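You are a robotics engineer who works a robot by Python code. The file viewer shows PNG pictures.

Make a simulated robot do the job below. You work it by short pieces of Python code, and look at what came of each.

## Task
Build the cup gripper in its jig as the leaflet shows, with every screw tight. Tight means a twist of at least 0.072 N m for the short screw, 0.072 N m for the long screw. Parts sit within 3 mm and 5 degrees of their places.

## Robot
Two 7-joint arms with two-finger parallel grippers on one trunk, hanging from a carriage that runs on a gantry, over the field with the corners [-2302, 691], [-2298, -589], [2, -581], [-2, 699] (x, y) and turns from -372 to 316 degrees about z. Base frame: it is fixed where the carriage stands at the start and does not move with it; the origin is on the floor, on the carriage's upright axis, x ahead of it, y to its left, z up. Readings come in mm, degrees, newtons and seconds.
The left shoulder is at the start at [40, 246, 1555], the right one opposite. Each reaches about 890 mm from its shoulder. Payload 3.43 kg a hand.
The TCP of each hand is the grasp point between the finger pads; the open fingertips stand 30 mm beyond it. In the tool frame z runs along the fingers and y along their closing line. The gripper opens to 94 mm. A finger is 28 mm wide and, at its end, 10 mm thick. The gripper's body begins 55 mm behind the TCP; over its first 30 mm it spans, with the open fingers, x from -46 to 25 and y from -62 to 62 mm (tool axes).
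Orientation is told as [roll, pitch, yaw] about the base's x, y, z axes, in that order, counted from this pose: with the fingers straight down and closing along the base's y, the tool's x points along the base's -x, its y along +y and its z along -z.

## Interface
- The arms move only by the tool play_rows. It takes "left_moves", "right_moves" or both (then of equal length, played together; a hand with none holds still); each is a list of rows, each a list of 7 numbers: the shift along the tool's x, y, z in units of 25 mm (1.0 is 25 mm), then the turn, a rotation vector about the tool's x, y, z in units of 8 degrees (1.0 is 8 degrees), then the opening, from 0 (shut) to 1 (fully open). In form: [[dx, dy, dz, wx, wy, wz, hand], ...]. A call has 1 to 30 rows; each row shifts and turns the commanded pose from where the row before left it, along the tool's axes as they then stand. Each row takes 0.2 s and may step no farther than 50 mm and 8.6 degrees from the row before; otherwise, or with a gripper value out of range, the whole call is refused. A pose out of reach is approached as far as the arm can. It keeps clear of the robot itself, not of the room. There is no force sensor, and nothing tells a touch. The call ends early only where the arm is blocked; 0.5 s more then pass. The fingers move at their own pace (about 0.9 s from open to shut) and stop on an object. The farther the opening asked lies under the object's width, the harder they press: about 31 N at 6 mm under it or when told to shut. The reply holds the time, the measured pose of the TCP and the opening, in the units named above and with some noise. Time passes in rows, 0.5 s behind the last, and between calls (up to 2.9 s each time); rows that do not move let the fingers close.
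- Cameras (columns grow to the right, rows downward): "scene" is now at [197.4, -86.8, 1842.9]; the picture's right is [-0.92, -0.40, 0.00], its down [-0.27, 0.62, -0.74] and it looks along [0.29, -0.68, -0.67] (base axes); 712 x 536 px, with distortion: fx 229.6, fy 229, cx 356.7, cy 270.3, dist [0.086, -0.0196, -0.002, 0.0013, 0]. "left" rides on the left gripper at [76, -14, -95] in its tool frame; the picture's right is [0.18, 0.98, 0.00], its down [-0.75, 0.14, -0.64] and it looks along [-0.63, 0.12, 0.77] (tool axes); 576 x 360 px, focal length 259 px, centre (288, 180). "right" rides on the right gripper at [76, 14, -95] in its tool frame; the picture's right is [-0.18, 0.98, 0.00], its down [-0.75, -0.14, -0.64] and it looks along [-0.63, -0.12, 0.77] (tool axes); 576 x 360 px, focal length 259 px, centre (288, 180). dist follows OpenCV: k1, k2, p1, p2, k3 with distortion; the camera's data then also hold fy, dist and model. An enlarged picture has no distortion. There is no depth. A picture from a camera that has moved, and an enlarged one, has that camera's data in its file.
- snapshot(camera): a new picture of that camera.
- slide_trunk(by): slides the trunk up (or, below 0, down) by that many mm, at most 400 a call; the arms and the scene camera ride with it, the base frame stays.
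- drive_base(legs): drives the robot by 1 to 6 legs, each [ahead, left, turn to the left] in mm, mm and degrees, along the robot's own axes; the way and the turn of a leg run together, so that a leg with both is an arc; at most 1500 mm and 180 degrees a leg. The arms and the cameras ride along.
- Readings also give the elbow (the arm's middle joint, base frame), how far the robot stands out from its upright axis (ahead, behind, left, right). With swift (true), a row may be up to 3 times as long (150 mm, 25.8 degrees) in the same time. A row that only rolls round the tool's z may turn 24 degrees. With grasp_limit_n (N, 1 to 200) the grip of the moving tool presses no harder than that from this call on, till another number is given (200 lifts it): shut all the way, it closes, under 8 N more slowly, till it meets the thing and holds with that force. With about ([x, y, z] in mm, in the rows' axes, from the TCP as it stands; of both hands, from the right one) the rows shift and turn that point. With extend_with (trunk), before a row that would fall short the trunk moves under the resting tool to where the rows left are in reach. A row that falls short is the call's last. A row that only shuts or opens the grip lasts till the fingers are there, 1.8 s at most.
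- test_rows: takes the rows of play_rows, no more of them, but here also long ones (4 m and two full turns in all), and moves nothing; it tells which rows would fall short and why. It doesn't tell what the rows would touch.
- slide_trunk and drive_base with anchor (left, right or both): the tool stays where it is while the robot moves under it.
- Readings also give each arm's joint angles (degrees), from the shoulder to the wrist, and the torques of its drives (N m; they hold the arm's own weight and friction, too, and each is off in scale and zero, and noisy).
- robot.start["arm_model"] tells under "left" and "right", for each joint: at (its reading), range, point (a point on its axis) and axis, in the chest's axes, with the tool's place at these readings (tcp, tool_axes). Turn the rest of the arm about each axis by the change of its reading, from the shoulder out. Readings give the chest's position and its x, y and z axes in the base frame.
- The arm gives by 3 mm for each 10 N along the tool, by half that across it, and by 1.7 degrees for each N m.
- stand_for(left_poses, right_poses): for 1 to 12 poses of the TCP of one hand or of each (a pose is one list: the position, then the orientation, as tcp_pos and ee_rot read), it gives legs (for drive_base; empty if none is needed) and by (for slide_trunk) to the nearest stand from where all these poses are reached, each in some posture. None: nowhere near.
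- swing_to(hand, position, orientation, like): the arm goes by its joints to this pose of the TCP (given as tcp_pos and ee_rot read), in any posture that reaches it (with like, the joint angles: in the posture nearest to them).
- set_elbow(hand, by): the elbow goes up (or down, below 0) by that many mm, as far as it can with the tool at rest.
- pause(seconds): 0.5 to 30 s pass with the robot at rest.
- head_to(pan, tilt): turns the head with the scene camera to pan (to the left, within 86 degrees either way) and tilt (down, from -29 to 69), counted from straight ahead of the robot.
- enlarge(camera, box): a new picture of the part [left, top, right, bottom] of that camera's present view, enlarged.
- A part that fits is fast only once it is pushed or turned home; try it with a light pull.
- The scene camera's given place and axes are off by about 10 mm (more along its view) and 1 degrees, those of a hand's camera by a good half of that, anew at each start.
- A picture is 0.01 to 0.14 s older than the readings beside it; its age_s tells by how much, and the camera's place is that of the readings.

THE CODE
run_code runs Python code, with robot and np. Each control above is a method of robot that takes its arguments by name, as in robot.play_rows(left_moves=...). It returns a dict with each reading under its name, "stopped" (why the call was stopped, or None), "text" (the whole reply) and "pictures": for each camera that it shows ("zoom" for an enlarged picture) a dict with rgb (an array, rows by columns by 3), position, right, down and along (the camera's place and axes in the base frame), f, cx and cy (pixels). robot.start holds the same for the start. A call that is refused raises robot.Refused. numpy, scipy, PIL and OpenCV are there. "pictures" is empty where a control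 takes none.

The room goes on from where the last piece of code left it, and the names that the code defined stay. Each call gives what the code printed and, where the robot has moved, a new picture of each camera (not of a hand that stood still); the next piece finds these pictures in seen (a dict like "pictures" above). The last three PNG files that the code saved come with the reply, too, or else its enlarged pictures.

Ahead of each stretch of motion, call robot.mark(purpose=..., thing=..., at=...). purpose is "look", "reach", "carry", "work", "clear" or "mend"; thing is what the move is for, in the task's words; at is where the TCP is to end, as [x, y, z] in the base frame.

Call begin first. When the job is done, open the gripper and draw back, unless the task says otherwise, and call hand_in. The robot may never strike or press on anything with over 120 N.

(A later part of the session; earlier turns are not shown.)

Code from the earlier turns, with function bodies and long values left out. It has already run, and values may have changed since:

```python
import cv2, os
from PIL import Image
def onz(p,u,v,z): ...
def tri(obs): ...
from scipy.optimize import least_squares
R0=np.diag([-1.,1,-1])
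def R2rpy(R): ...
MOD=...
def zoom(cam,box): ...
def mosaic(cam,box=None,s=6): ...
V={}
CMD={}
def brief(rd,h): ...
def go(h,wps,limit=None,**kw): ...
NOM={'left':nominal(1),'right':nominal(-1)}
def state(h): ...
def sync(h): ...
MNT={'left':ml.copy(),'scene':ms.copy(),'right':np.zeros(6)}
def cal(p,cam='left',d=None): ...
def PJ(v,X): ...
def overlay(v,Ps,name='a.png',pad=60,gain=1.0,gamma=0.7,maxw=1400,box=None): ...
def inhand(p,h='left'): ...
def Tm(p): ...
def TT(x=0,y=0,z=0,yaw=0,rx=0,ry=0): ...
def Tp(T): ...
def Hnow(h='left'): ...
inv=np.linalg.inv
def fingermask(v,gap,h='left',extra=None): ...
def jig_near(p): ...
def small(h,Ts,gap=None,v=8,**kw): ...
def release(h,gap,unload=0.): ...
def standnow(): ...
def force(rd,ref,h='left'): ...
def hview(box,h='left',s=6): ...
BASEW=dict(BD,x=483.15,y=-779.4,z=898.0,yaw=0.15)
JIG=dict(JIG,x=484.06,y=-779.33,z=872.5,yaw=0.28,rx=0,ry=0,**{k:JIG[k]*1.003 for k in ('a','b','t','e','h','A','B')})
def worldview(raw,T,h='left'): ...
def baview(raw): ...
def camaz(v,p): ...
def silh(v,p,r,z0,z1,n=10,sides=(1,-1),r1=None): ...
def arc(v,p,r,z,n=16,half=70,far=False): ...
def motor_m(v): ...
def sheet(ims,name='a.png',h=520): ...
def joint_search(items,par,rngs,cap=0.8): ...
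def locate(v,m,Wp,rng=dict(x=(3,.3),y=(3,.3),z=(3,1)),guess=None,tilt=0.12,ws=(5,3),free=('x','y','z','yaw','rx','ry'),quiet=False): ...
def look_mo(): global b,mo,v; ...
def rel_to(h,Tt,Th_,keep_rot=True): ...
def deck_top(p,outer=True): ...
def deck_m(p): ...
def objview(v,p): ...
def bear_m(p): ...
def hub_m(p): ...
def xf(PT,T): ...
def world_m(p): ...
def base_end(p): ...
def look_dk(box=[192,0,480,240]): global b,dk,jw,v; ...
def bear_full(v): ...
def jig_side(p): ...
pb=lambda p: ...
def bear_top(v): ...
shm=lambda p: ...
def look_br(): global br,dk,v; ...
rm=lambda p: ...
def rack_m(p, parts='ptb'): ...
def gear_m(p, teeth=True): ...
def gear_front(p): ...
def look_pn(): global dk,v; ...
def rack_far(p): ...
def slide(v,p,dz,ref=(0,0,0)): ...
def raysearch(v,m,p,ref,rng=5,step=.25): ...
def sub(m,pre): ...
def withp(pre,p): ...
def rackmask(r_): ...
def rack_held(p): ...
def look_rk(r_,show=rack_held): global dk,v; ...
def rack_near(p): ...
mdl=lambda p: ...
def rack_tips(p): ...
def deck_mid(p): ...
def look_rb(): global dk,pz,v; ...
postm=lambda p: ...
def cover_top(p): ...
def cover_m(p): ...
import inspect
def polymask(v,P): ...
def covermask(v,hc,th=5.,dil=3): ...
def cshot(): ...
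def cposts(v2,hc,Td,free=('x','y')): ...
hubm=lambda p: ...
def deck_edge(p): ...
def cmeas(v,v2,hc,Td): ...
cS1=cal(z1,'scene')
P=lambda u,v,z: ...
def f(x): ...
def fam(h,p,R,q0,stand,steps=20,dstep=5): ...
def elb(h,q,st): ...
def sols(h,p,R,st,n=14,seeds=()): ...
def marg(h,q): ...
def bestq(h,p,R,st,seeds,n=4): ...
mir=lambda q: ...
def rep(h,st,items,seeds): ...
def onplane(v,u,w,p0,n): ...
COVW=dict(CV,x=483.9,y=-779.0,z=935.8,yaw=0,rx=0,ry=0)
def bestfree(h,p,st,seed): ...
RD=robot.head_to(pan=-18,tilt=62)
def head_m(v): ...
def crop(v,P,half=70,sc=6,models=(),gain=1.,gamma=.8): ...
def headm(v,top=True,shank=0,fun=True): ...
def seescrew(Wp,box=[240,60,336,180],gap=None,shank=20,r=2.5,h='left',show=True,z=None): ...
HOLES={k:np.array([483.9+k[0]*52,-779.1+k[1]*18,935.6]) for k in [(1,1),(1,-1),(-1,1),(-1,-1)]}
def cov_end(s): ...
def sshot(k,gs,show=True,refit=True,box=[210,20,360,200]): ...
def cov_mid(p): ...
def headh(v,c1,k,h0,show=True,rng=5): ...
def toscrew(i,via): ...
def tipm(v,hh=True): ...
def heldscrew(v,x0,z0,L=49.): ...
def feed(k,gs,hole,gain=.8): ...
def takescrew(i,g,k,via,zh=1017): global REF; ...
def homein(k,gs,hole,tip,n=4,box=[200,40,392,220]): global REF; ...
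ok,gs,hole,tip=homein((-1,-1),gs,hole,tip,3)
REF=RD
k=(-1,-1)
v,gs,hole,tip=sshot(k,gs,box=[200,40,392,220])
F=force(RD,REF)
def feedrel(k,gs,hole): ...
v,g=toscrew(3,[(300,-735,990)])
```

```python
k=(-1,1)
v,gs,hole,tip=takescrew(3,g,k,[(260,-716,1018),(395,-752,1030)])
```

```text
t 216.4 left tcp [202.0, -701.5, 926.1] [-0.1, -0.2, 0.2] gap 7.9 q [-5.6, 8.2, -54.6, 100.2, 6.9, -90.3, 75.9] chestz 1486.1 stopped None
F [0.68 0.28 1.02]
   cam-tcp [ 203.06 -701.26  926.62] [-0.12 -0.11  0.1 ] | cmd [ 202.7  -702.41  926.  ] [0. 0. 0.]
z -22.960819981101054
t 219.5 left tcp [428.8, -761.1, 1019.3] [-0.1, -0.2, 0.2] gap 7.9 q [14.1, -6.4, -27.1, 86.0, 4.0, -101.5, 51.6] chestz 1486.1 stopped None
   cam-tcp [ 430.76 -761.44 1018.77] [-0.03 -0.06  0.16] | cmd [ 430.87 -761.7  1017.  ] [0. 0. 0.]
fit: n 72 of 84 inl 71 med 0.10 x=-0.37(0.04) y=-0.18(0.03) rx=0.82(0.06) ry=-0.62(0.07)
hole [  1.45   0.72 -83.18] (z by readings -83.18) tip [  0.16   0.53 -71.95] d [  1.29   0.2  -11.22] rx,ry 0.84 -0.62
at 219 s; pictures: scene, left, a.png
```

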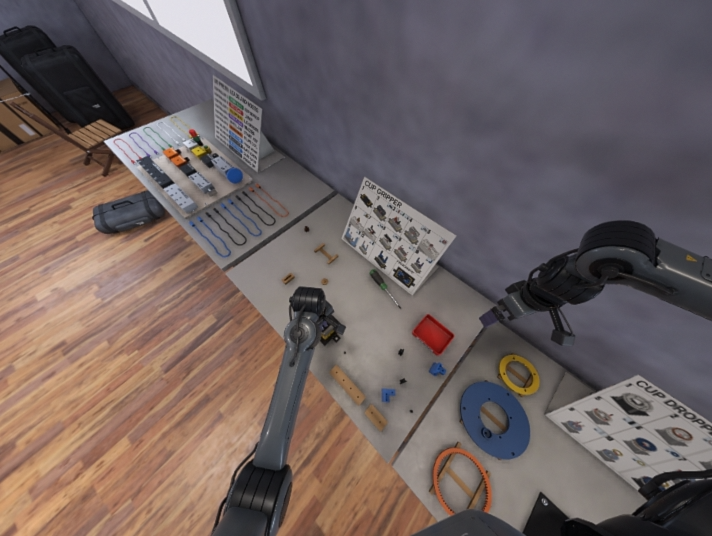

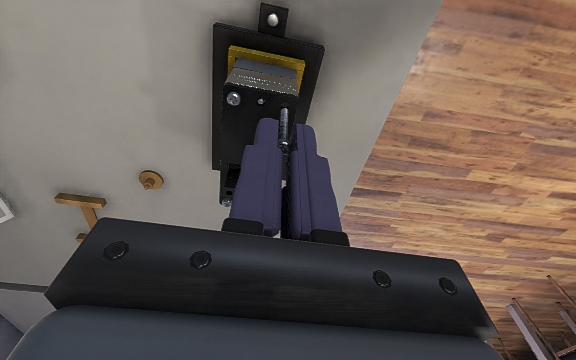

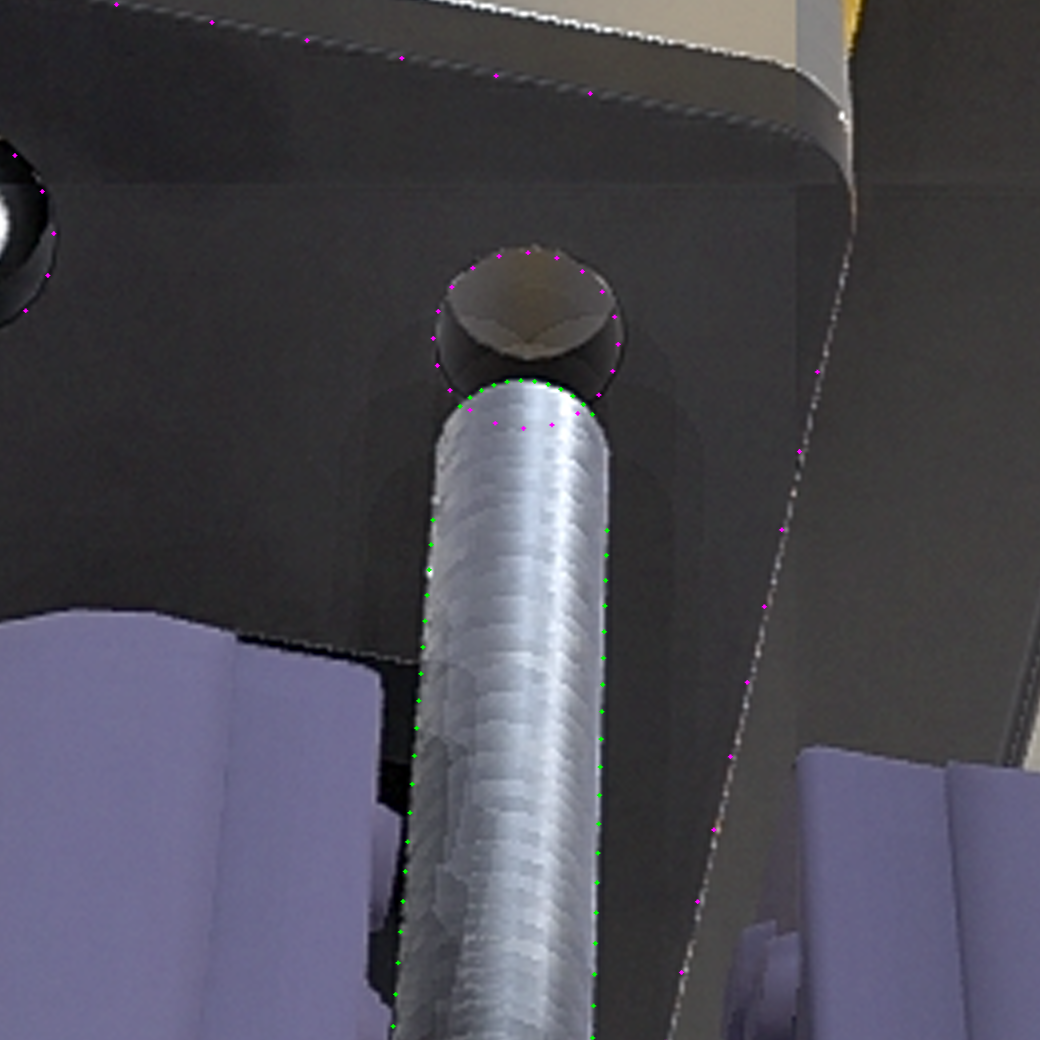

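```python
def homein(k,gs,hole,tip,n=4,box=[200,40,392,220],tol=.7):
    global REF
    for i in range(n):
        d=hole-tip;e=np.hypot(d[0],d[1]);h=-d[2]
        if h<-1.0: print('IN');return True,gs,hole,tip
        if e<tol and h<4:
            REF=RD;small('left',Hnow()@TT(.5*d[0],.5*d[1],-(h+2.0)),v=3);v,gs,hole,tip=sshot(k,gs,box=box);F=force(RD,REF);print('F',F)
            return (hole-tip)[2]>.6 and F[2]<3,gs,hole,tip
        small('left',Hnow()@TT(.7*d[0],.7*d[1],min(0,2.7-h) if h>1.5 else 1.0),v=5);v,gs,hole,tip=sshot(k,gs,box=box)
    return False,gs,hole,tip
ok,gs,hole,tip=homein(k,gs,hole,tip,3);print(ok)
if ok: feedrel(k,gs,hole)
```

```text
t 220.4 left tcp [432.1, -760.3, 1008.5] [-0.1, -0.2, 0.2] gap 7.9 q [14.1, -6.4, -26.8, 84.6, 4.0, -99.9, 51.3] chestz 1486.1 stopped None
hole [ -0.52   0.1  -73.37] (z by readings -72.12) tip [  0.17   0.52 -71.95] d [-0.69 -0.42 -1.42] rx,ry 0.83 -0.64
t 220.9 left tcp [430.6, -761.6, 1010.5] [0.0, -0.2, 0.2] gap 7.9 q [14.0, -6.4, -26.8, 84.9, 4.0, -100.3, 51.4] chestz 1486.1 stopped None
hole [  0.01  -0.33 -75.09] (z by readings -74.69) tip [  0.17   0.51 -71.95] d [-0.17 -0.85 -3.14] rx,ry 0.82 -0.65
t 221.3 left tcp [429.3, -761.6, 1009.8] [-0.1, -0.2, 0.2] gap 7.9 q [14.1, -6.4, -27.0, 84.9, 4.1, -100.2, 51.4] chestz 1486.1 stopped None
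hole [  0.71   0.43 -75.27] (z by readings -75.01) tip [  0.18   0.52 -71.95] d [ 0.54 -0.09 -3.32] rx,ry 0.83 -0.64
False
at 221 s; pictures: scene, left, a.png
```

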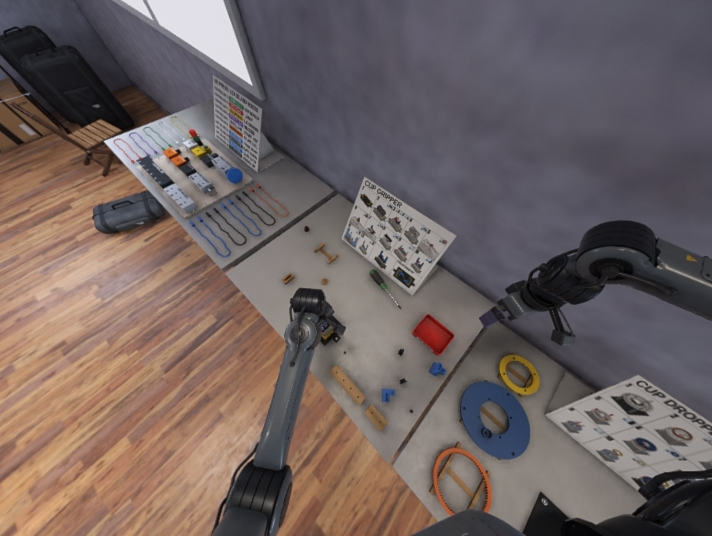

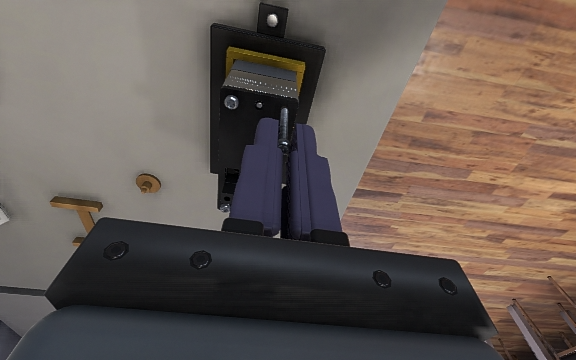

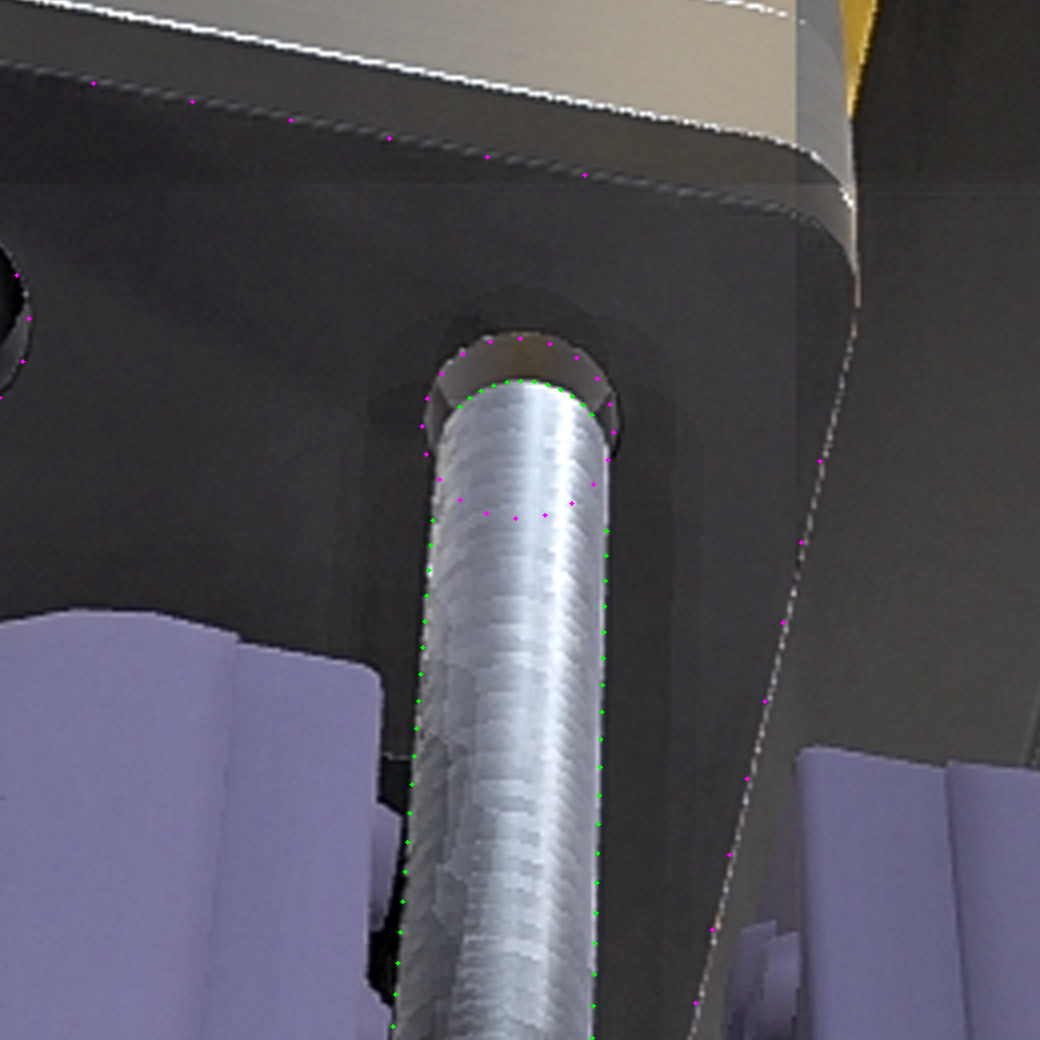

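```python
ok,gs,hole,tip=homein(k,gs,hole,tip,1);print(ok)
if ok: feedrel(k,gs,hole)
```

```text
t 222.4 left tcp [428.7, -761.8, 1004.4] [0.0, -0.2, 0.2] gap 7.9 q [14.2, -6.5, -27.1, 83.8, 4.1, -99.4, 51.5] chestz 1486.1 stopped None
hole [  0.84   1.31 -69.83] (z by readings -70.15) tip [  0.17   0.51 -71.95] d [0.68 0.8  2.12] rx,ry 0.81 -0.64
F [-0.97 -0.14 -0.55]
True
t 224.0 left tcp [431.9, -760.2, 968.6] [0.0, -0.2, 0.2] gap 8.3 q [13.8, -6.6, -26.5, 78.5, 4.1, -93.8, 51.0] chestz 1486.1 stopped None
   cam-tcp [ 432.43 -762.16  969.44] [ 0.02 -0.17  0.23] | cmd [ 432.42 -761.3   968.19] [0. 0. 0.]
F [0.52 0.22 1.01]
fit: n 61 of 84 inl 47 med 0.43 x=-0.30(0.05) y=-0.36(0.02)
t 224.8 left tcp [430.6, -760.2, 969.4] [0.0, -0.2, 0.2] gap 18.4 q [13.8, -6.6, -26.5, 78.4, 4.1, -93.7, 51.0] chestz 1486.1 stopped None
fit: n 58 of 98 inl 49 med 0.32 x=49.05(0.07) y=-17.97(0.07) z=-33.19(0.11) yaw=0.09(0.10)
fit: n 38 of 76 inl 30 med 0.46 h=10.33(0.06) dy=-0.35(0.03)
at 225 s; pictures: scene, left, b.png, a.png
```

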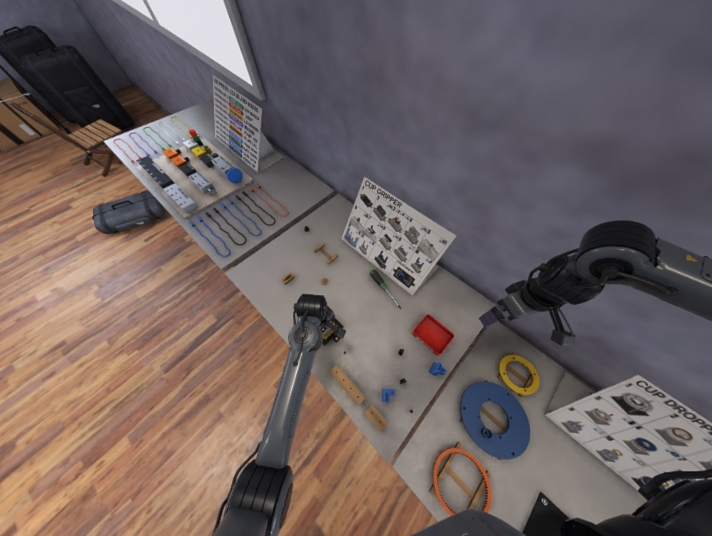

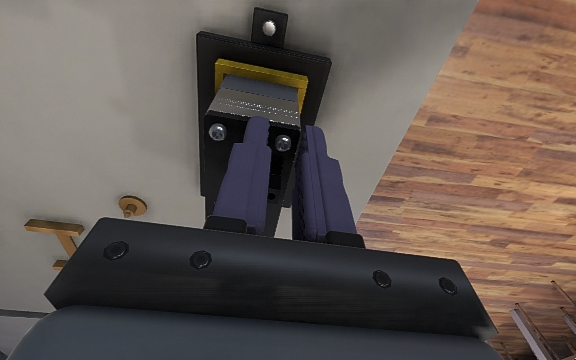

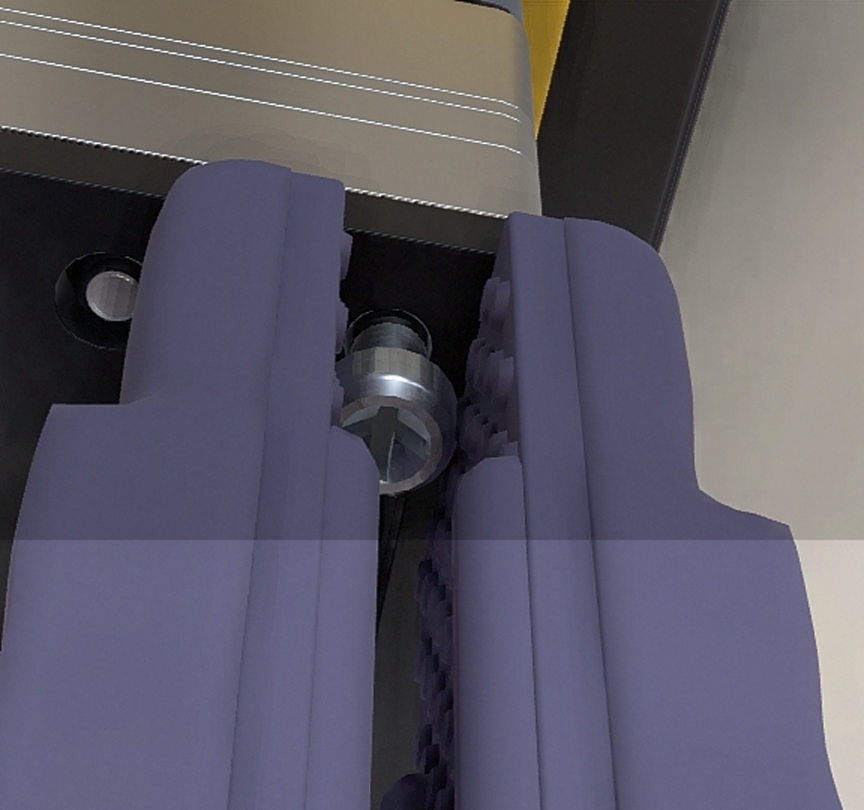

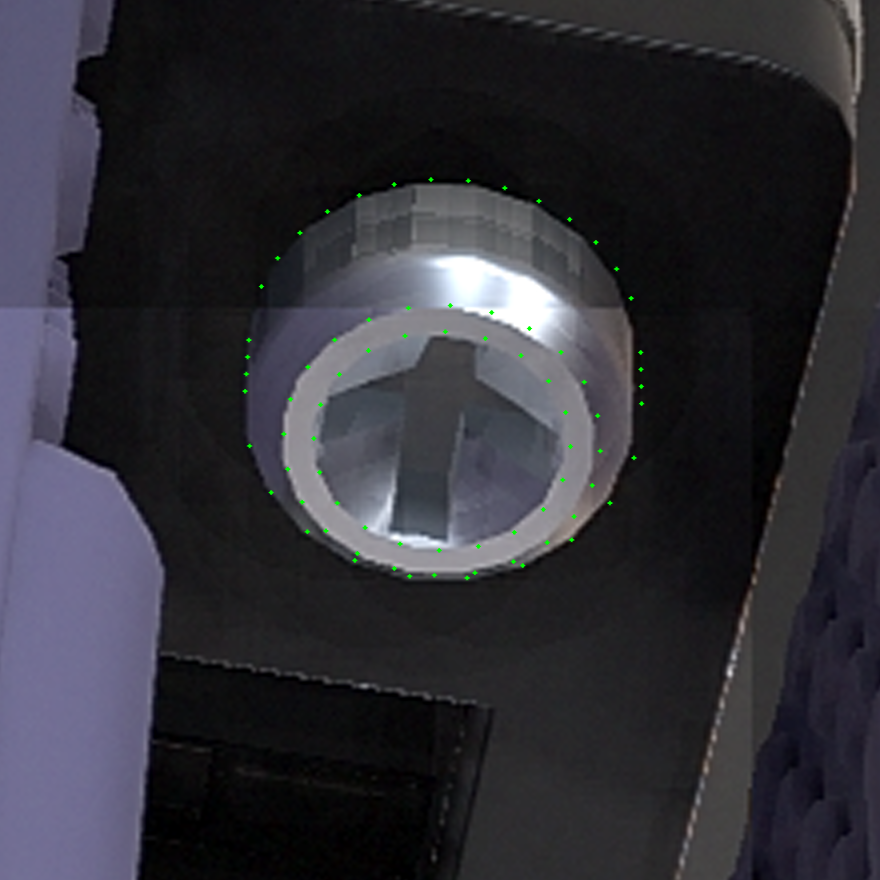

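```python
print(NOM)
rawR=mosaic('right',[36,90,516,300],s=6);rawL=mosaic('left',[60,100,500,310],s=6);gapL=RD['left_finger_gap'];gapR=RD['right_finger_gap'];print(gapL,gapR)
def gridsave(raw,name,sc=0.5,gain=1.6,gamma=.7):
    im=np.clip(255*(raw['rgb']/255.*gain)**gamma,0,255).astype(np.uint8);im=cv2.resize(im,None,fx=sc,fy=sc,interpolation=cv2.INTER_AREA);Image.fromarray(im).save(name)
gridsave(rawR,'a.png');gridsave(rawL,'b.png')
```

```text
{'left': (array([ 76., -14., -95.]), array([[ 0.18, -0.75, -0.63],
       [ 0.98,  0.14,  0.12],
       [-0.  , -0.64,  0.77]])), 'right': (array([ 76.,  14., -95.]), array([[-0.18, -0.75, -0.63],
       [ 0.98, -0.14, -0.12],
       [ 0.  , -0.64,  0.77]]))}
18.4 94.2
at 225 s; pictures: a.png, b.png
```

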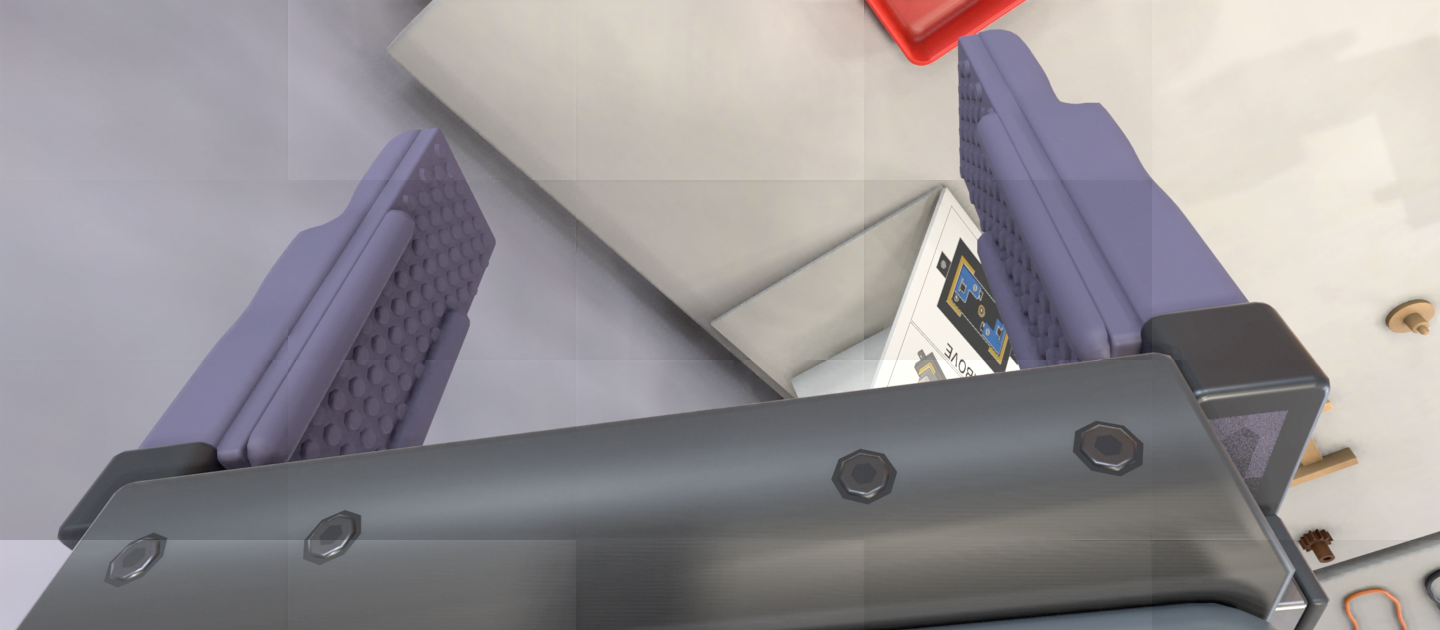

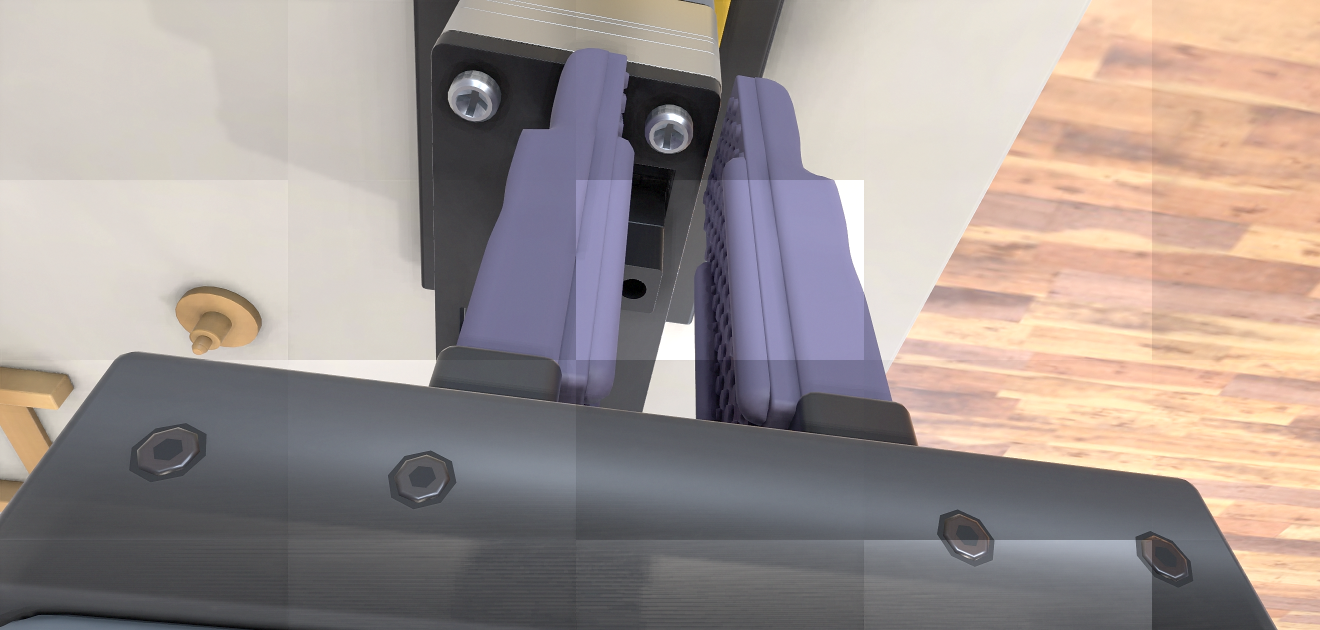

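```python
L3=V['l3'];print(L3['f'],L3['cx'],L3['cy'],rawR['f'],rawR['cx'],rawR['cy'])
# features in the right picture (full-size pixels); pairs are mirror images (-y, +y)
FR={'tip':((878,257),(1918,77)),'notch':((604,460),(2198,204)),'rib':((800,419),(1980,224)),'s_out':((268,1118),(2216,896)),'s_in':((663,1072),(1728,950)),'body':((240,976),(2336,710))}
def patch(raw,u,w,half=40,sc=4,flip=False,gain=1.6):
    k=raw['f']/1554.;M=np.array([[sc/k,0,-(u-.5)*sc/k+half*sc-.5],[0,sc/k,-(w-.5)*sc/k+half*sc-.5]],np.float32)
    im=cv2.warpAffine(np.clip(255*(raw['rgb']/255.*gain)**.7,0,255).astype(np.uint8),M,(2*half*sc,2*half*sc),flags=cv2.INTER_CUBIC)
    return im[:,::-1].copy() if flip else im
def gm(im):
    g=cv2.GaussianBlur(im.astype(np.float32),(0,0),5);return np.sqrt((cv2.Sobel(g,cv2.CV_32F,1,0)**2+cv2.Sobel(g,cv2.CV_32F,0,1)**2).sum(2))**.5
FL={};rowsR=[];rowsL=[]
for n,pr_ in FR.items():
    FL[n]=[]
    for (u,w) in pr_:
        src=rawL if n in('s_out','s_in','body') else L3;k=src['f']/rawR['f']
        u0=src['cx']-(u-rawR['cx'])*k;w0=src['cy']+(w-rawR['cy'])*k
        A=patch(rawR,u,w,44,2);B=patch(src,u0,w0,170,2,flip=True)
        r=cv2.matchTemplate(gm(B),gm(A),cv2.TM_CCOEFF_NORMED);j,i=np.unravel_index(r.argmax(),r.shape)
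        du=(i+88-340)/2;dw=(j+88-340)/2;ul,wl=u0-du*k,w0+dw*k;FL[n].append((src,ul,wl));print(n,round(float(r.max()),2),du,dw)
        for im,L in((patch(rawR,u,w,28,2),rowsR),(patch(src,ul,wl,28,2,flip=True),rowsL)): cv2.drawMarker(im,(56,56),(255,0,0),cv2.MARKER_CROSS,9,1);L.append(im)
Image.fromarray(np.vstack([np.hstack(rowsR),np.hstack(rowsL)])).save('a.png')
```

```text
778.3 864 540 1556.5 1512 540
tip 0.39 16.5 88.0
tip 0.52 -31.5 -84.5
notch 0.38 125.5 86.0
notch 0.56 -18.0 -125.5
rib 0.51 -52.0 126.0
rib 0.36 -83.0 91.5
s_out 0.42 88.5 92.0
s_out 0.52 11.5 54.5
s_in 0.58 -111.5 103.0
s_in 0.52 126.0 48.0
body 0.27 33.0 -34.0
body 0.31 -89.0 -87.5
at 225 s; pictures: a.png
```

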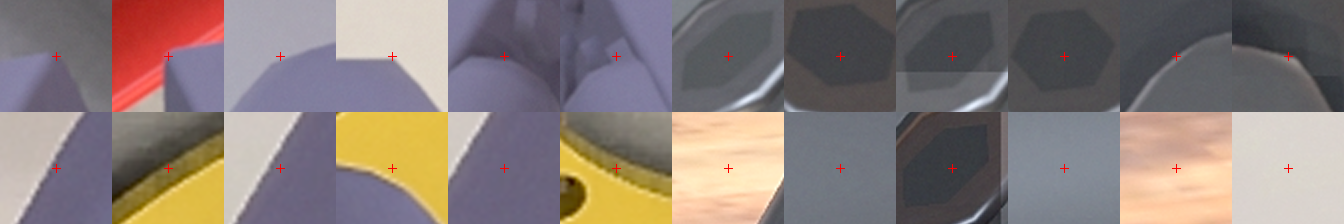

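```python
gridsave(L3,'a.png',sc=0.8,gain=1.3)
```

```text
at 225 s; pictures: a.png
```

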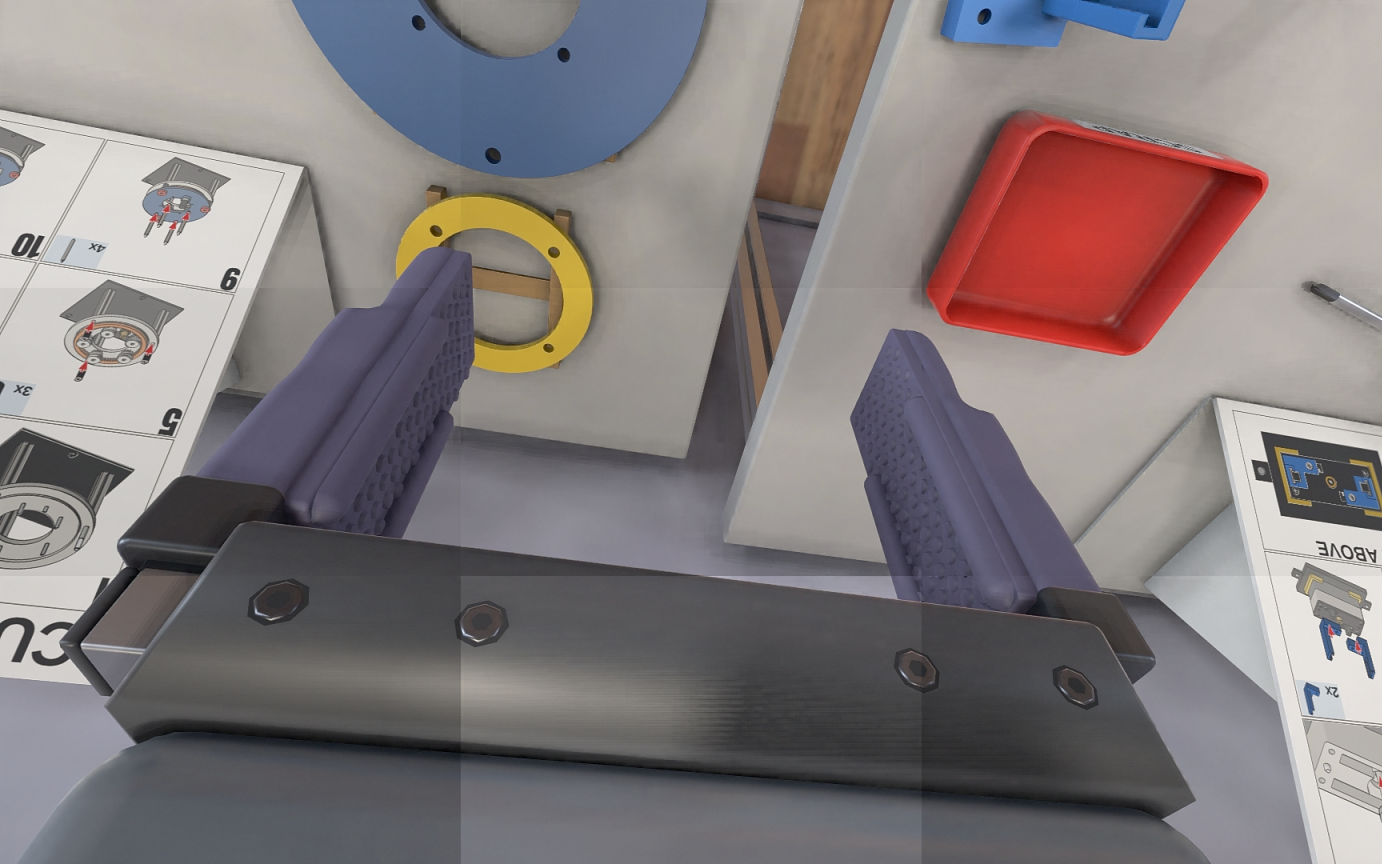

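```python
FL0={'tip':((471,253),(891,330)),'notch':((345,308),(994,413)),'far':((475,363),(850,420)),'s_out':((279,601),(1075,687)),'s_in':((482,622),(916,669))}
FL={n:[np.array(p)/0.8 for p in x] for n,x in FL0.items()}
FR={'tip':[np.array([878,257.]),np.array([1918,77.])],'notch':[np.array([604,460.]),np.array([2198,204.])],'far':[np.array([990,484.]),np.array([1921,352.])],'s_out':[np.array([268,1118.]),np.array([2216,896.])],'s_in':[np.array([663,1072.]),np.array([1728,950.])]}
def showp():
    R_=[]
    for raw,F in((rawR,FR),(L3,FL)):
        for i in (0,1):
            L=[]
            for n in F:
                im=patch(raw,*F[n][i],35,4)
                for t in range(-30,31,10): cv2.circle(im,(140+t*4,140),1,(255,255,0),-1);cv2.circle(im,(140,140+t*4),1,(255,255,0),-1)
                cv2.drawMarker(im,(140,140),(255,0,0),cv2.MARKER_CROSS,9,1);L.append(im)
            R_.append(np.hstack(L))
    Image.fromarray(np.vstack(R_)).save('a.png')
showp()
```

```text
at 225 s; pictures: a.png
```

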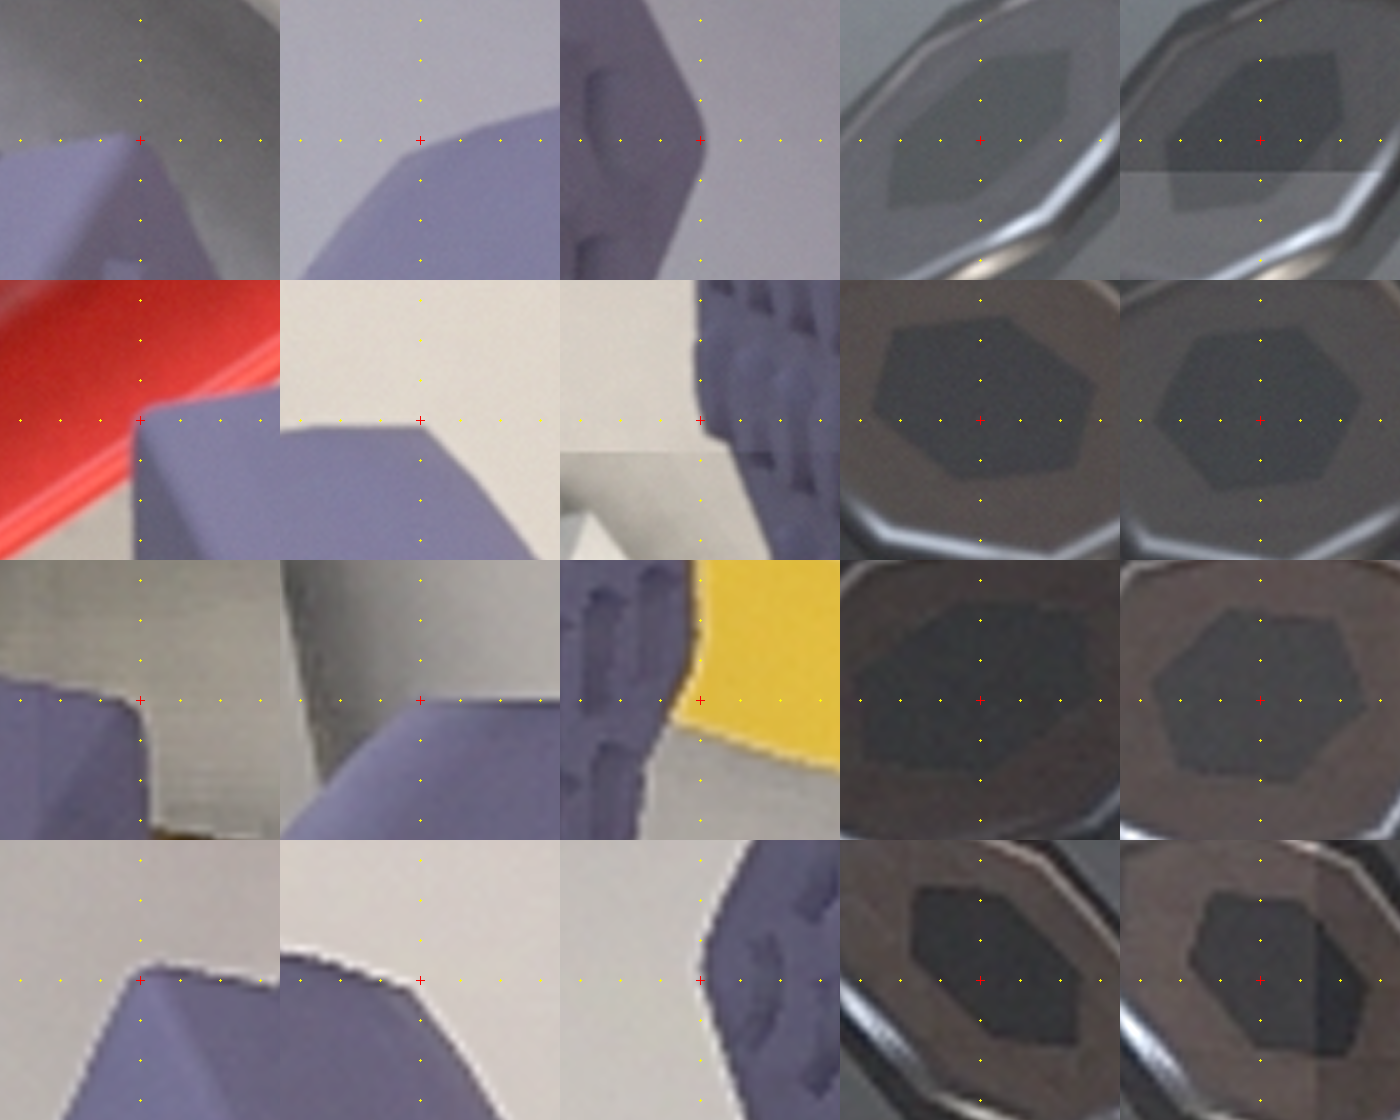

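```python
cr={'tip':((-1,-10),(-6,-10)),'notch':((-15,17),(8,7)),'far':((10,2),None),'s_out':((0,-10),(5,-22)),'s_in':((-6,-7),(-1,-11))}
cl={'tip':((6,4),(-3,-18)),'notch':((-5,3),(-4,10)),'far':(None,(-4,-10)),'s_out':((-8,-12),(15,-13)),'s_in':((0,-4),(16,-6))}
oR={(n,i):FR[n][i]+np.array(cr[n][i])/4 for n in FR for i in (0,1) if cr[n][i]};oL={(n,i):FL[n][i]+np.array(cl[n][i])/8 for n in FL for i in (0,1) if cl[n][i]}
vL=inhand(L3,'left')
for n in FL:
    if (n,0) in oL and (n,1) in oL:
        def f(x): return np.r_[PJ(vL,np.array([[x[0],-x[1],x[2]]]))[0]-oL[n,0],PJ(vL,np.array([[x[0],x[1],x[2]]]))[0]-oL[n,1]]
        s=least_squares(f,[-15,40,20]);print(n,s.x.round(2),s.fun.round(1))
names=list(FR)
def f(x,sym=True):
    MNT['right']=x[:6];vR=inhand(rawR,'right');o=[]
    for j,n in enumerate(names):
        X=x[6+4*j:10+4*j]
        for i,sg in((0,-1),(1,1)):
            P=np.array([[X[0],X[3]+sg*X[1],X[2]]])
            if (n,i) in oR:o+=list(PJ(vR,P)[0]-oR[n,i])
            if (n,i) in oL:o+=list(2*(PJ(vL,P)[0]-oL[n,i]))
        o.append(X[3]*(30 if n in('tip','notch','far') else 3))
    j=names.index('far');jt=names.index('tip');o+=[10*(x[6+4*j]+x[6+4*jt]),10*(x[7+4*j]-x[7+4*jt]),10*(x[8+4*j]-x[8+4*jt])]
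    return np.r_[o,x[:3]/3,x[3:6]/.4]
x0=np.r_[np.zeros(6),[-13.5,48,-30,0],[-13,62,-10,0],[13.5,48,-30,0],[-25,40,62,0],[-25,20,62,0]]
s=least_squares(f,x0);f(s.x);print(s.x[:6].round(2),np.sqrt(np.diag(np.linalg.inv(s.jac.T@s.jac)))[:6].round(2));print(s.x[6:].reshape(-1,4).round(2));print(s.fun.round(1))
```

```text
tip [-13.27  48.11 -30.74] [ 0.1 -0.4 -0.1  0.5]
notch [-13.79  61.92  -0.65] [ 0.2 -1.  -0.2  1.2]
s_out [-24.1   39.68  64.06] [ 0.1 -0.7 -0.1  0.8]
s_in [-24.07  21.77  64.02] [ 0.  -0.4 -0.1  0.5]
[ 8.37  3.11 -3.25  0.32  0.57  0.09] [0.29 0.07 0.06 0.05 0.11 0.03]
[[-13.73  47.83 -29.83  -0.01]
 [-13.89  61.79  -0.48  -0.01]
 [ 13.75  47.83 -29.82  -0.  ]
 [-24.31  39.53  64.18  -0.05]
 [-24.31  21.68  64.18  -0.05]]
[ 0.3  0.1  0.4 -0.8 -0.7 -0.1  1.2  1.1 -0.4 -0.4 -0.   0.9 -1.9  0.5 -0.1 -0.6  2.3 -0.3  0.2 -0.1  0.2 -0.2 -0.1 -0.1  0.1  0.3 -1.5  0.1  0.3 -0.2  1.4
 -0.1  0.3 -0.2 -0.2 -0.7 -0.3 -0.1  0.2  1.2 -0.2  0.2  0.   0.2  2.8  1.  -1.1  0.8  1.4  0.2]
at 225 s; pictures: none, as the robot has not moved
```

```python
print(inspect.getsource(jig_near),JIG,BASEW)
vr=hview([480,40,576,200],'right')
g=dict(JIG,**Tp(inv(vr['Th'])@Tm(dict(JIG,rx=0,ry=0) )))
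im1=overlay(vr,[jig_near(g)],name=None,pad=150)
z5=zoom('scene',[355,258,415,318]);cS4=cal(z5,'scene');print(z5['rgb'].shape)
sheet([im1,z5['rgb']],h=800)
```

```text
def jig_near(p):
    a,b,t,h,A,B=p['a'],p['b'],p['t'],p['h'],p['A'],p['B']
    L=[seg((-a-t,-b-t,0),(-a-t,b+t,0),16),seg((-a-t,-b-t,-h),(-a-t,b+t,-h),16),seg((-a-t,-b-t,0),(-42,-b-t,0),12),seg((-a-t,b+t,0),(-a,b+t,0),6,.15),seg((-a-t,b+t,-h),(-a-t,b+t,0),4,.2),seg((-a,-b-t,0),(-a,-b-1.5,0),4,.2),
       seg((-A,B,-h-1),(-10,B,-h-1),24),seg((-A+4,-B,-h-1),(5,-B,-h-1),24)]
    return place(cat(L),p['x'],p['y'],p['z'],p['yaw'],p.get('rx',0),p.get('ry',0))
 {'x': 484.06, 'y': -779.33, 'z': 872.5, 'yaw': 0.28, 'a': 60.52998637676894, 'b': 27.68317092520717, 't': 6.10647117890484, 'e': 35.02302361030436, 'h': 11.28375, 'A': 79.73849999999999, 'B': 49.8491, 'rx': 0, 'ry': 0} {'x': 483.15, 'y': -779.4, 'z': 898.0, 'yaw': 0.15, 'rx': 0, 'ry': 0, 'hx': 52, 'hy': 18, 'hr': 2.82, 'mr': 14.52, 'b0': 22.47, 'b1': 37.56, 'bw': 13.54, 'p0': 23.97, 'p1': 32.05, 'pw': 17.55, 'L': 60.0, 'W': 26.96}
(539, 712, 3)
at 225 s; pictures: a.png
```

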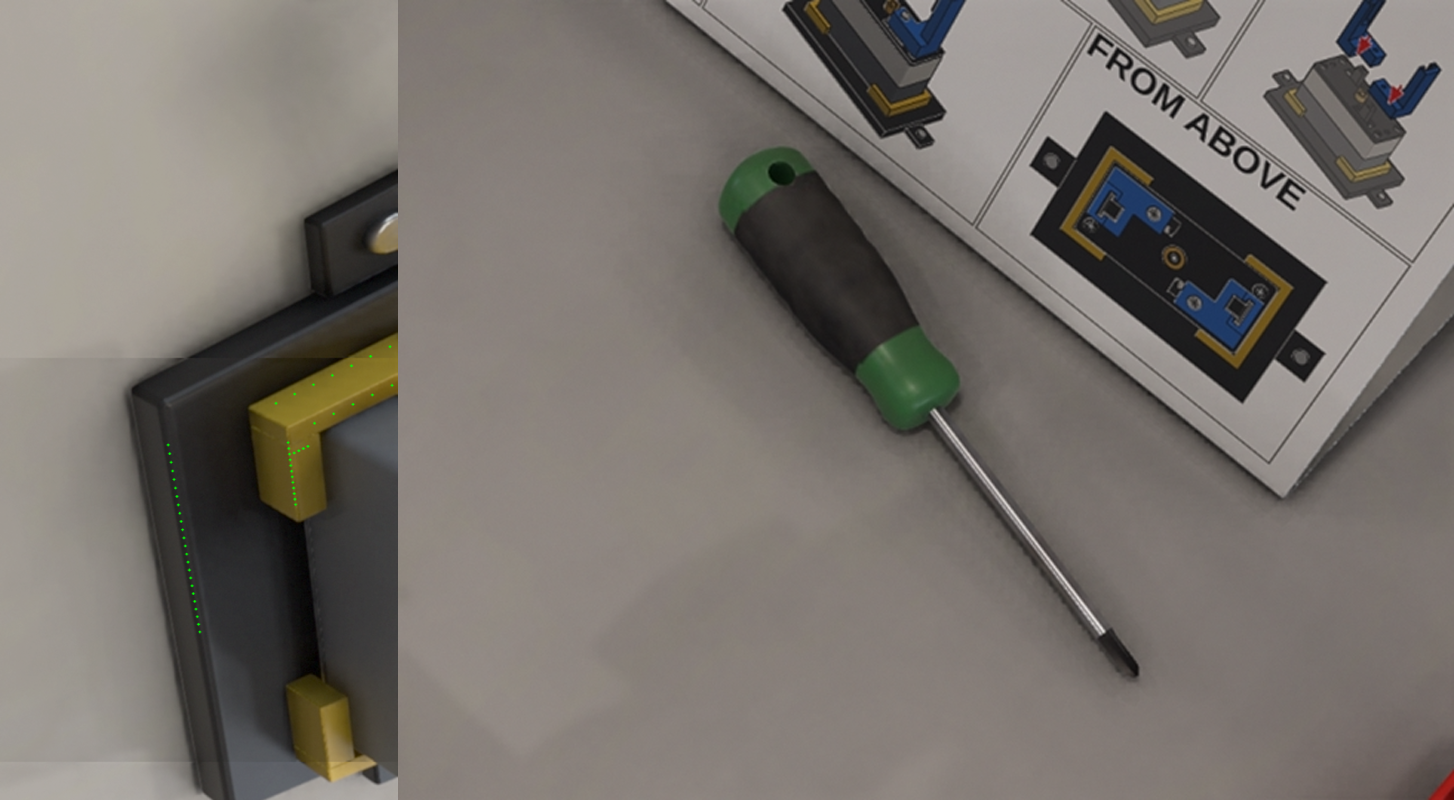

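```python
s_=800/539;U=lambda u,w:((u-398)/s_,w/s_)
for nm,a,b in [('hole',(535,308),(782,173)),('shaft',(705,655),(932,410)),('tip',(932,1052),(1137,676)),('black',(893,988),(1104,634))]:
    print(nm,tri([(cS1,a[0]/2,a[1]/2),(cS4,*U(*b))]),onz(cS4,*U(*b),865).round(1))
print('butt',onz(cS4,*U(757,160),866).round(1),'corner',onz(cS4,*U(1283,497),850).round(1))
def Sframe(o,az,al):
    a,b=np.radians(az),np.radians(al);x=np.array([np.cos(a)*np.sin(b),np.sin(a)*np.sin(b),np.cos(b)]);z=np.array([-np.cos(a)*np.cos(b),-np.sin(a)*np.cos(b),np.sin(b)])
    T=np.eye(4);T[:3,:3]=np.c_[x,np.cross(z,x),z];T[:3,3]=o;return T
RinS=TT(14,0,19)
def LinS(sx=68,roll=0):
    T=np.eye(4);T[:3,:3]=np.c_[[0,0,-1],[0,1,0],[1,0,0]];T[:3,3]=[sx,0,0];return T@TT(0,0,0,roll)
st=standnow()[:3]+(1420,)
def bq(h,T,st,seeds): return bestq(h,T[:3,3],T[:3,:3]@R0,st,seeds,0)
def m7(h,q): rg=MOD[h]['rng'];return np.minimum(q-rg[:,0],rg[:,1]-q).min()
for o in [(330,-830,1080),(380,-860,1080),(330,-830,1140)]:
  for az in (60,80):
    for al in (40,60):
        S_=Sframe(o,az,al);qr=bq('right',S_@RinS,st,[[73,21,-118,47,-54,9,100],[30,20,-10,70,-40,-70,60]])
        out=[]
        for roll in (0,180):
            ql=bq('left',S_@LinS(68,roll),st,[[100,3,-122,80,-40,20,0],[100,3,-122,80,-40,20,150],[100,3,-122,80,-40,20,-150]]);out.append(None if ql is None else (ql.round(0).astype(int).tolist(),round(m7('left',ql))))
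        print(o,az,al,'R',None if qr is None else (qr.round(0).astype(int).tolist(),round(m7('right',qr))),'L',out)
```

```text
hole (array([  478.23, -1082.37,   880.74]), [0.44, 0.44]) [  483.6 -1089.9   865. ]
shaft (array([  395.43, -1064.96,   851.87]), [0.5, 0.5]) [  392.8 -1060.    865. ]
tip (array([  292.87, -1041.92,   851.78]), [0.13, 0.13]) [  291.6 -1036.9   865. ]
black (array([  308.33, -1044.45,   853.82]), [0.23, 0.23]) [  307.1 -1040.3   865. ]
butt [  492.4 -1087.3   866. ] corner [  297.6 -1120.6   850. ]
(330, -830, 1080) 60 40 R ([46, 53, -60, 115, -53, 4, 51], 29) L [([78, 34, -90, 111, -49, 1, -109], 33), ([77, 34, -89, 111, -50, 0, 71], 33)]
(330, -830, 1080) 60 60 R ([80, 46, -94, 117, -55, -2, 70], 27) L [([47, 40, -64, 109, -47, 6, -131], 35), ([46, 40, -63, 108, -48, 6, 48], 36)]
(330, -830, 1080) 80 40 R ([78, 49, -98, 106, -44, 27, 43], 38) L [([61, 33, -73, 120, -60, -24, -94], 24), ([62, 34, -73, 120, -59, -24, 86], 24)]
(330, -830, 1080) 80 60 R ([93, 40, -110, 111, -49, 14, 55], 33) L [([28, 40, -51, 122, -41, -19, -126], 22), ([24, 37, -45, 122, -46, -21, 52], 22)]
(380, -860, 1080) 60 40 R ([64, 51, -80, 104, -44, 13, 52], 40) L [([90, 29, -105, 100, -38, 11, -108], 42), ([89, 29, -103, 100, -39, 11, 71], 44)]
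(380, -860, 1080) 60 60 R ([92, 40, -108, 106, -46, 8, 69], 38) L [([64, 38, -82, 98, -36, 16, -127], 45), ([64, 38, -82, 98, -36, 16, 53], 46)]
(380, -860, 1080) 80 40 R ([83, 42, -104, 93, -42, 35, 41], 42) L [([76, 32, -88, 110, -48, -13, -95], 34), ([75, 32, -87, 110, -49, -14, 85], 34)]
(380, -860, 1080) 80 60 R ([95, 35, -112, 99, -48, 22, 50], 35) L [([33, 34, -49, 111, -46, -15, -128], 33), ([32, 34, -48, 111, -47, -15, 51], 33)]
(330, -830, 1140) 60 40 R ([51, 54, -56, 120, -58, 7, 59], 24) L [([83, 34, -85, 114, -54, 4, -103], 30), ([83, 34, -85, 114, -54, 4, 77], 30)]
(330, -830, 1140) 60 60 R ([88, 46, -92, 120, -59, 4, 77], 24) L [([52, 41, -61, 114, -51, 6, -123], 30), ([51, 41, -60, 114, -52, 6, 57], 30)]
(330, -830, 1140) 80 40 R ([82, 51, -92, 110, -48, 29, 48], 34) L [([74, 34, -76, 124, -62, -17, -82], 20), ([74, 34, -76, 124, -62, -17, 98], 20)]
(330, -830, 1140) 80 60 R ([99, 42, -106, 114, -53, 19, 59], 30) L [([35, 40, -49, 128, -49, -20, -114], 16), ([31, 37, -43, 127, -54, -21, 64], 17)]
at 225 s; pictures: none, as the robot has not moved
```

```python
HO=Sframe((380,-860,1070),60,45)
TLpre=HO@LinS(68+75,180);TLup=TLpre.copy();TLup[2,3]+=80
st=standnow();ql=bq('left',TLup,st,[[89,29,-103,100,-39,11,71]]);print(ql.round(0),TLup[:3,3],R2rpy(TLup[:3,:3]@R0))
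robot.mark(purpose='clear',thing='long screw',at=[432,-761,1070])
p0=CMD['left'][0]
go('left',[((p0[0],p0[1],p0[2]+25),0,30,25),((p0[0],p0[1],1065),0,52,45)])
robot.mark(purpose='reach',thing='screwdriver',at=TLpre[:3,3].round(0).tolist())
RD=robot.swing_to(hand='left',position=TLup[:3,3].tolist(),orientation=[float(x) for x in R2rpy(TLup[:3,:3]@R0)],like=[float(x) for x in ql]);brief(RD,'left')
RD=robot.slide_trunk(by=-80);print(RD['text']);sync('left');sync('right');state('left');state('right')
```

```text
[ 87.  41. -94. 106. -44.  17.  67.] [ 430.56 -772.43 1251.12] [   0.  -45. -120.]
t 226.4 left tcp [432.6, -762.7, 1064.0] [0.0, -0.2, 0.2] gap 52.4 q [16.1, -6.7, -27.3, 90.9, 4.9, -108.3, 51.2] chestz 1486.1 stopped None
t 230.1 left tcp [431.3, -772.3, 1252.0] [0.1, -45.3, -120.0] gap 52.4 q [85.6, 41.3, -91.8, 105.7, -45.6, 16.2, 66.4] chestz 1486.5 stopped None
time_s: 231.8
left_tcp_pos: [430.8, -772.7, 1172.6]
left_ee_rot: [0.1, -45.2, -120.0]
left_finger_gap: 52.4
left_joint angles: [86.2, 41.3, -92.7, 105.8, -45.0, 16.3, 66.6]
left_joint torques: [22.03, 0.03, 9.33, 0.67, 1.0, 0.26, 0.11]
left_elbow: [483.7, -319.8, 1388.6]
right_tcp_pos: [62.7, -1101.9, 1081.9]
right_ee_rot: [0.0, 0.0, -27.5]
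right_finger_gap: 94.2
right_joint angles: [-29.0, 86.1, 19.4, 125.8, -84.2, -8.4, 123.8]
right_joint torques: [7.47, 14.29, 7.29, 1.35, -0.02, -0.15, -0.12]
right_elbow: [-218.4, -1116.4, 1383.6]
trunk travel left (down, up): [-558.0, 223.0]
robot x, y, heading: [-1.1, -567.3, -27.8]
stands out: [533.0, 94.0, 514.0, 657.0]
chest position: [-1.8, -570.7, 1408.8]
chest axes: [[0.8861, -0.4634, 0.0001], [0.4634, 0.8861, -0.0001], [-0.0001, 0.0001, 1.0]]
head pan, tilt: [-18.0, 61.9]
   cam-tcp [ 431.82 -772.41 1172.67] [   0.13  -45.28 -120.05] | cmd [ 431.82 -772.41 1172.67] [   0.13  -45.28 -120.05]
   cam-tcp [   61.76 -1103.17  1080.88] [  0.09   0.   -27.68] | cmd [   61.76 -1103.17  1080.88] [  0.09   0.   -27.68]
at 232 s; pictures: scene, right, left
```

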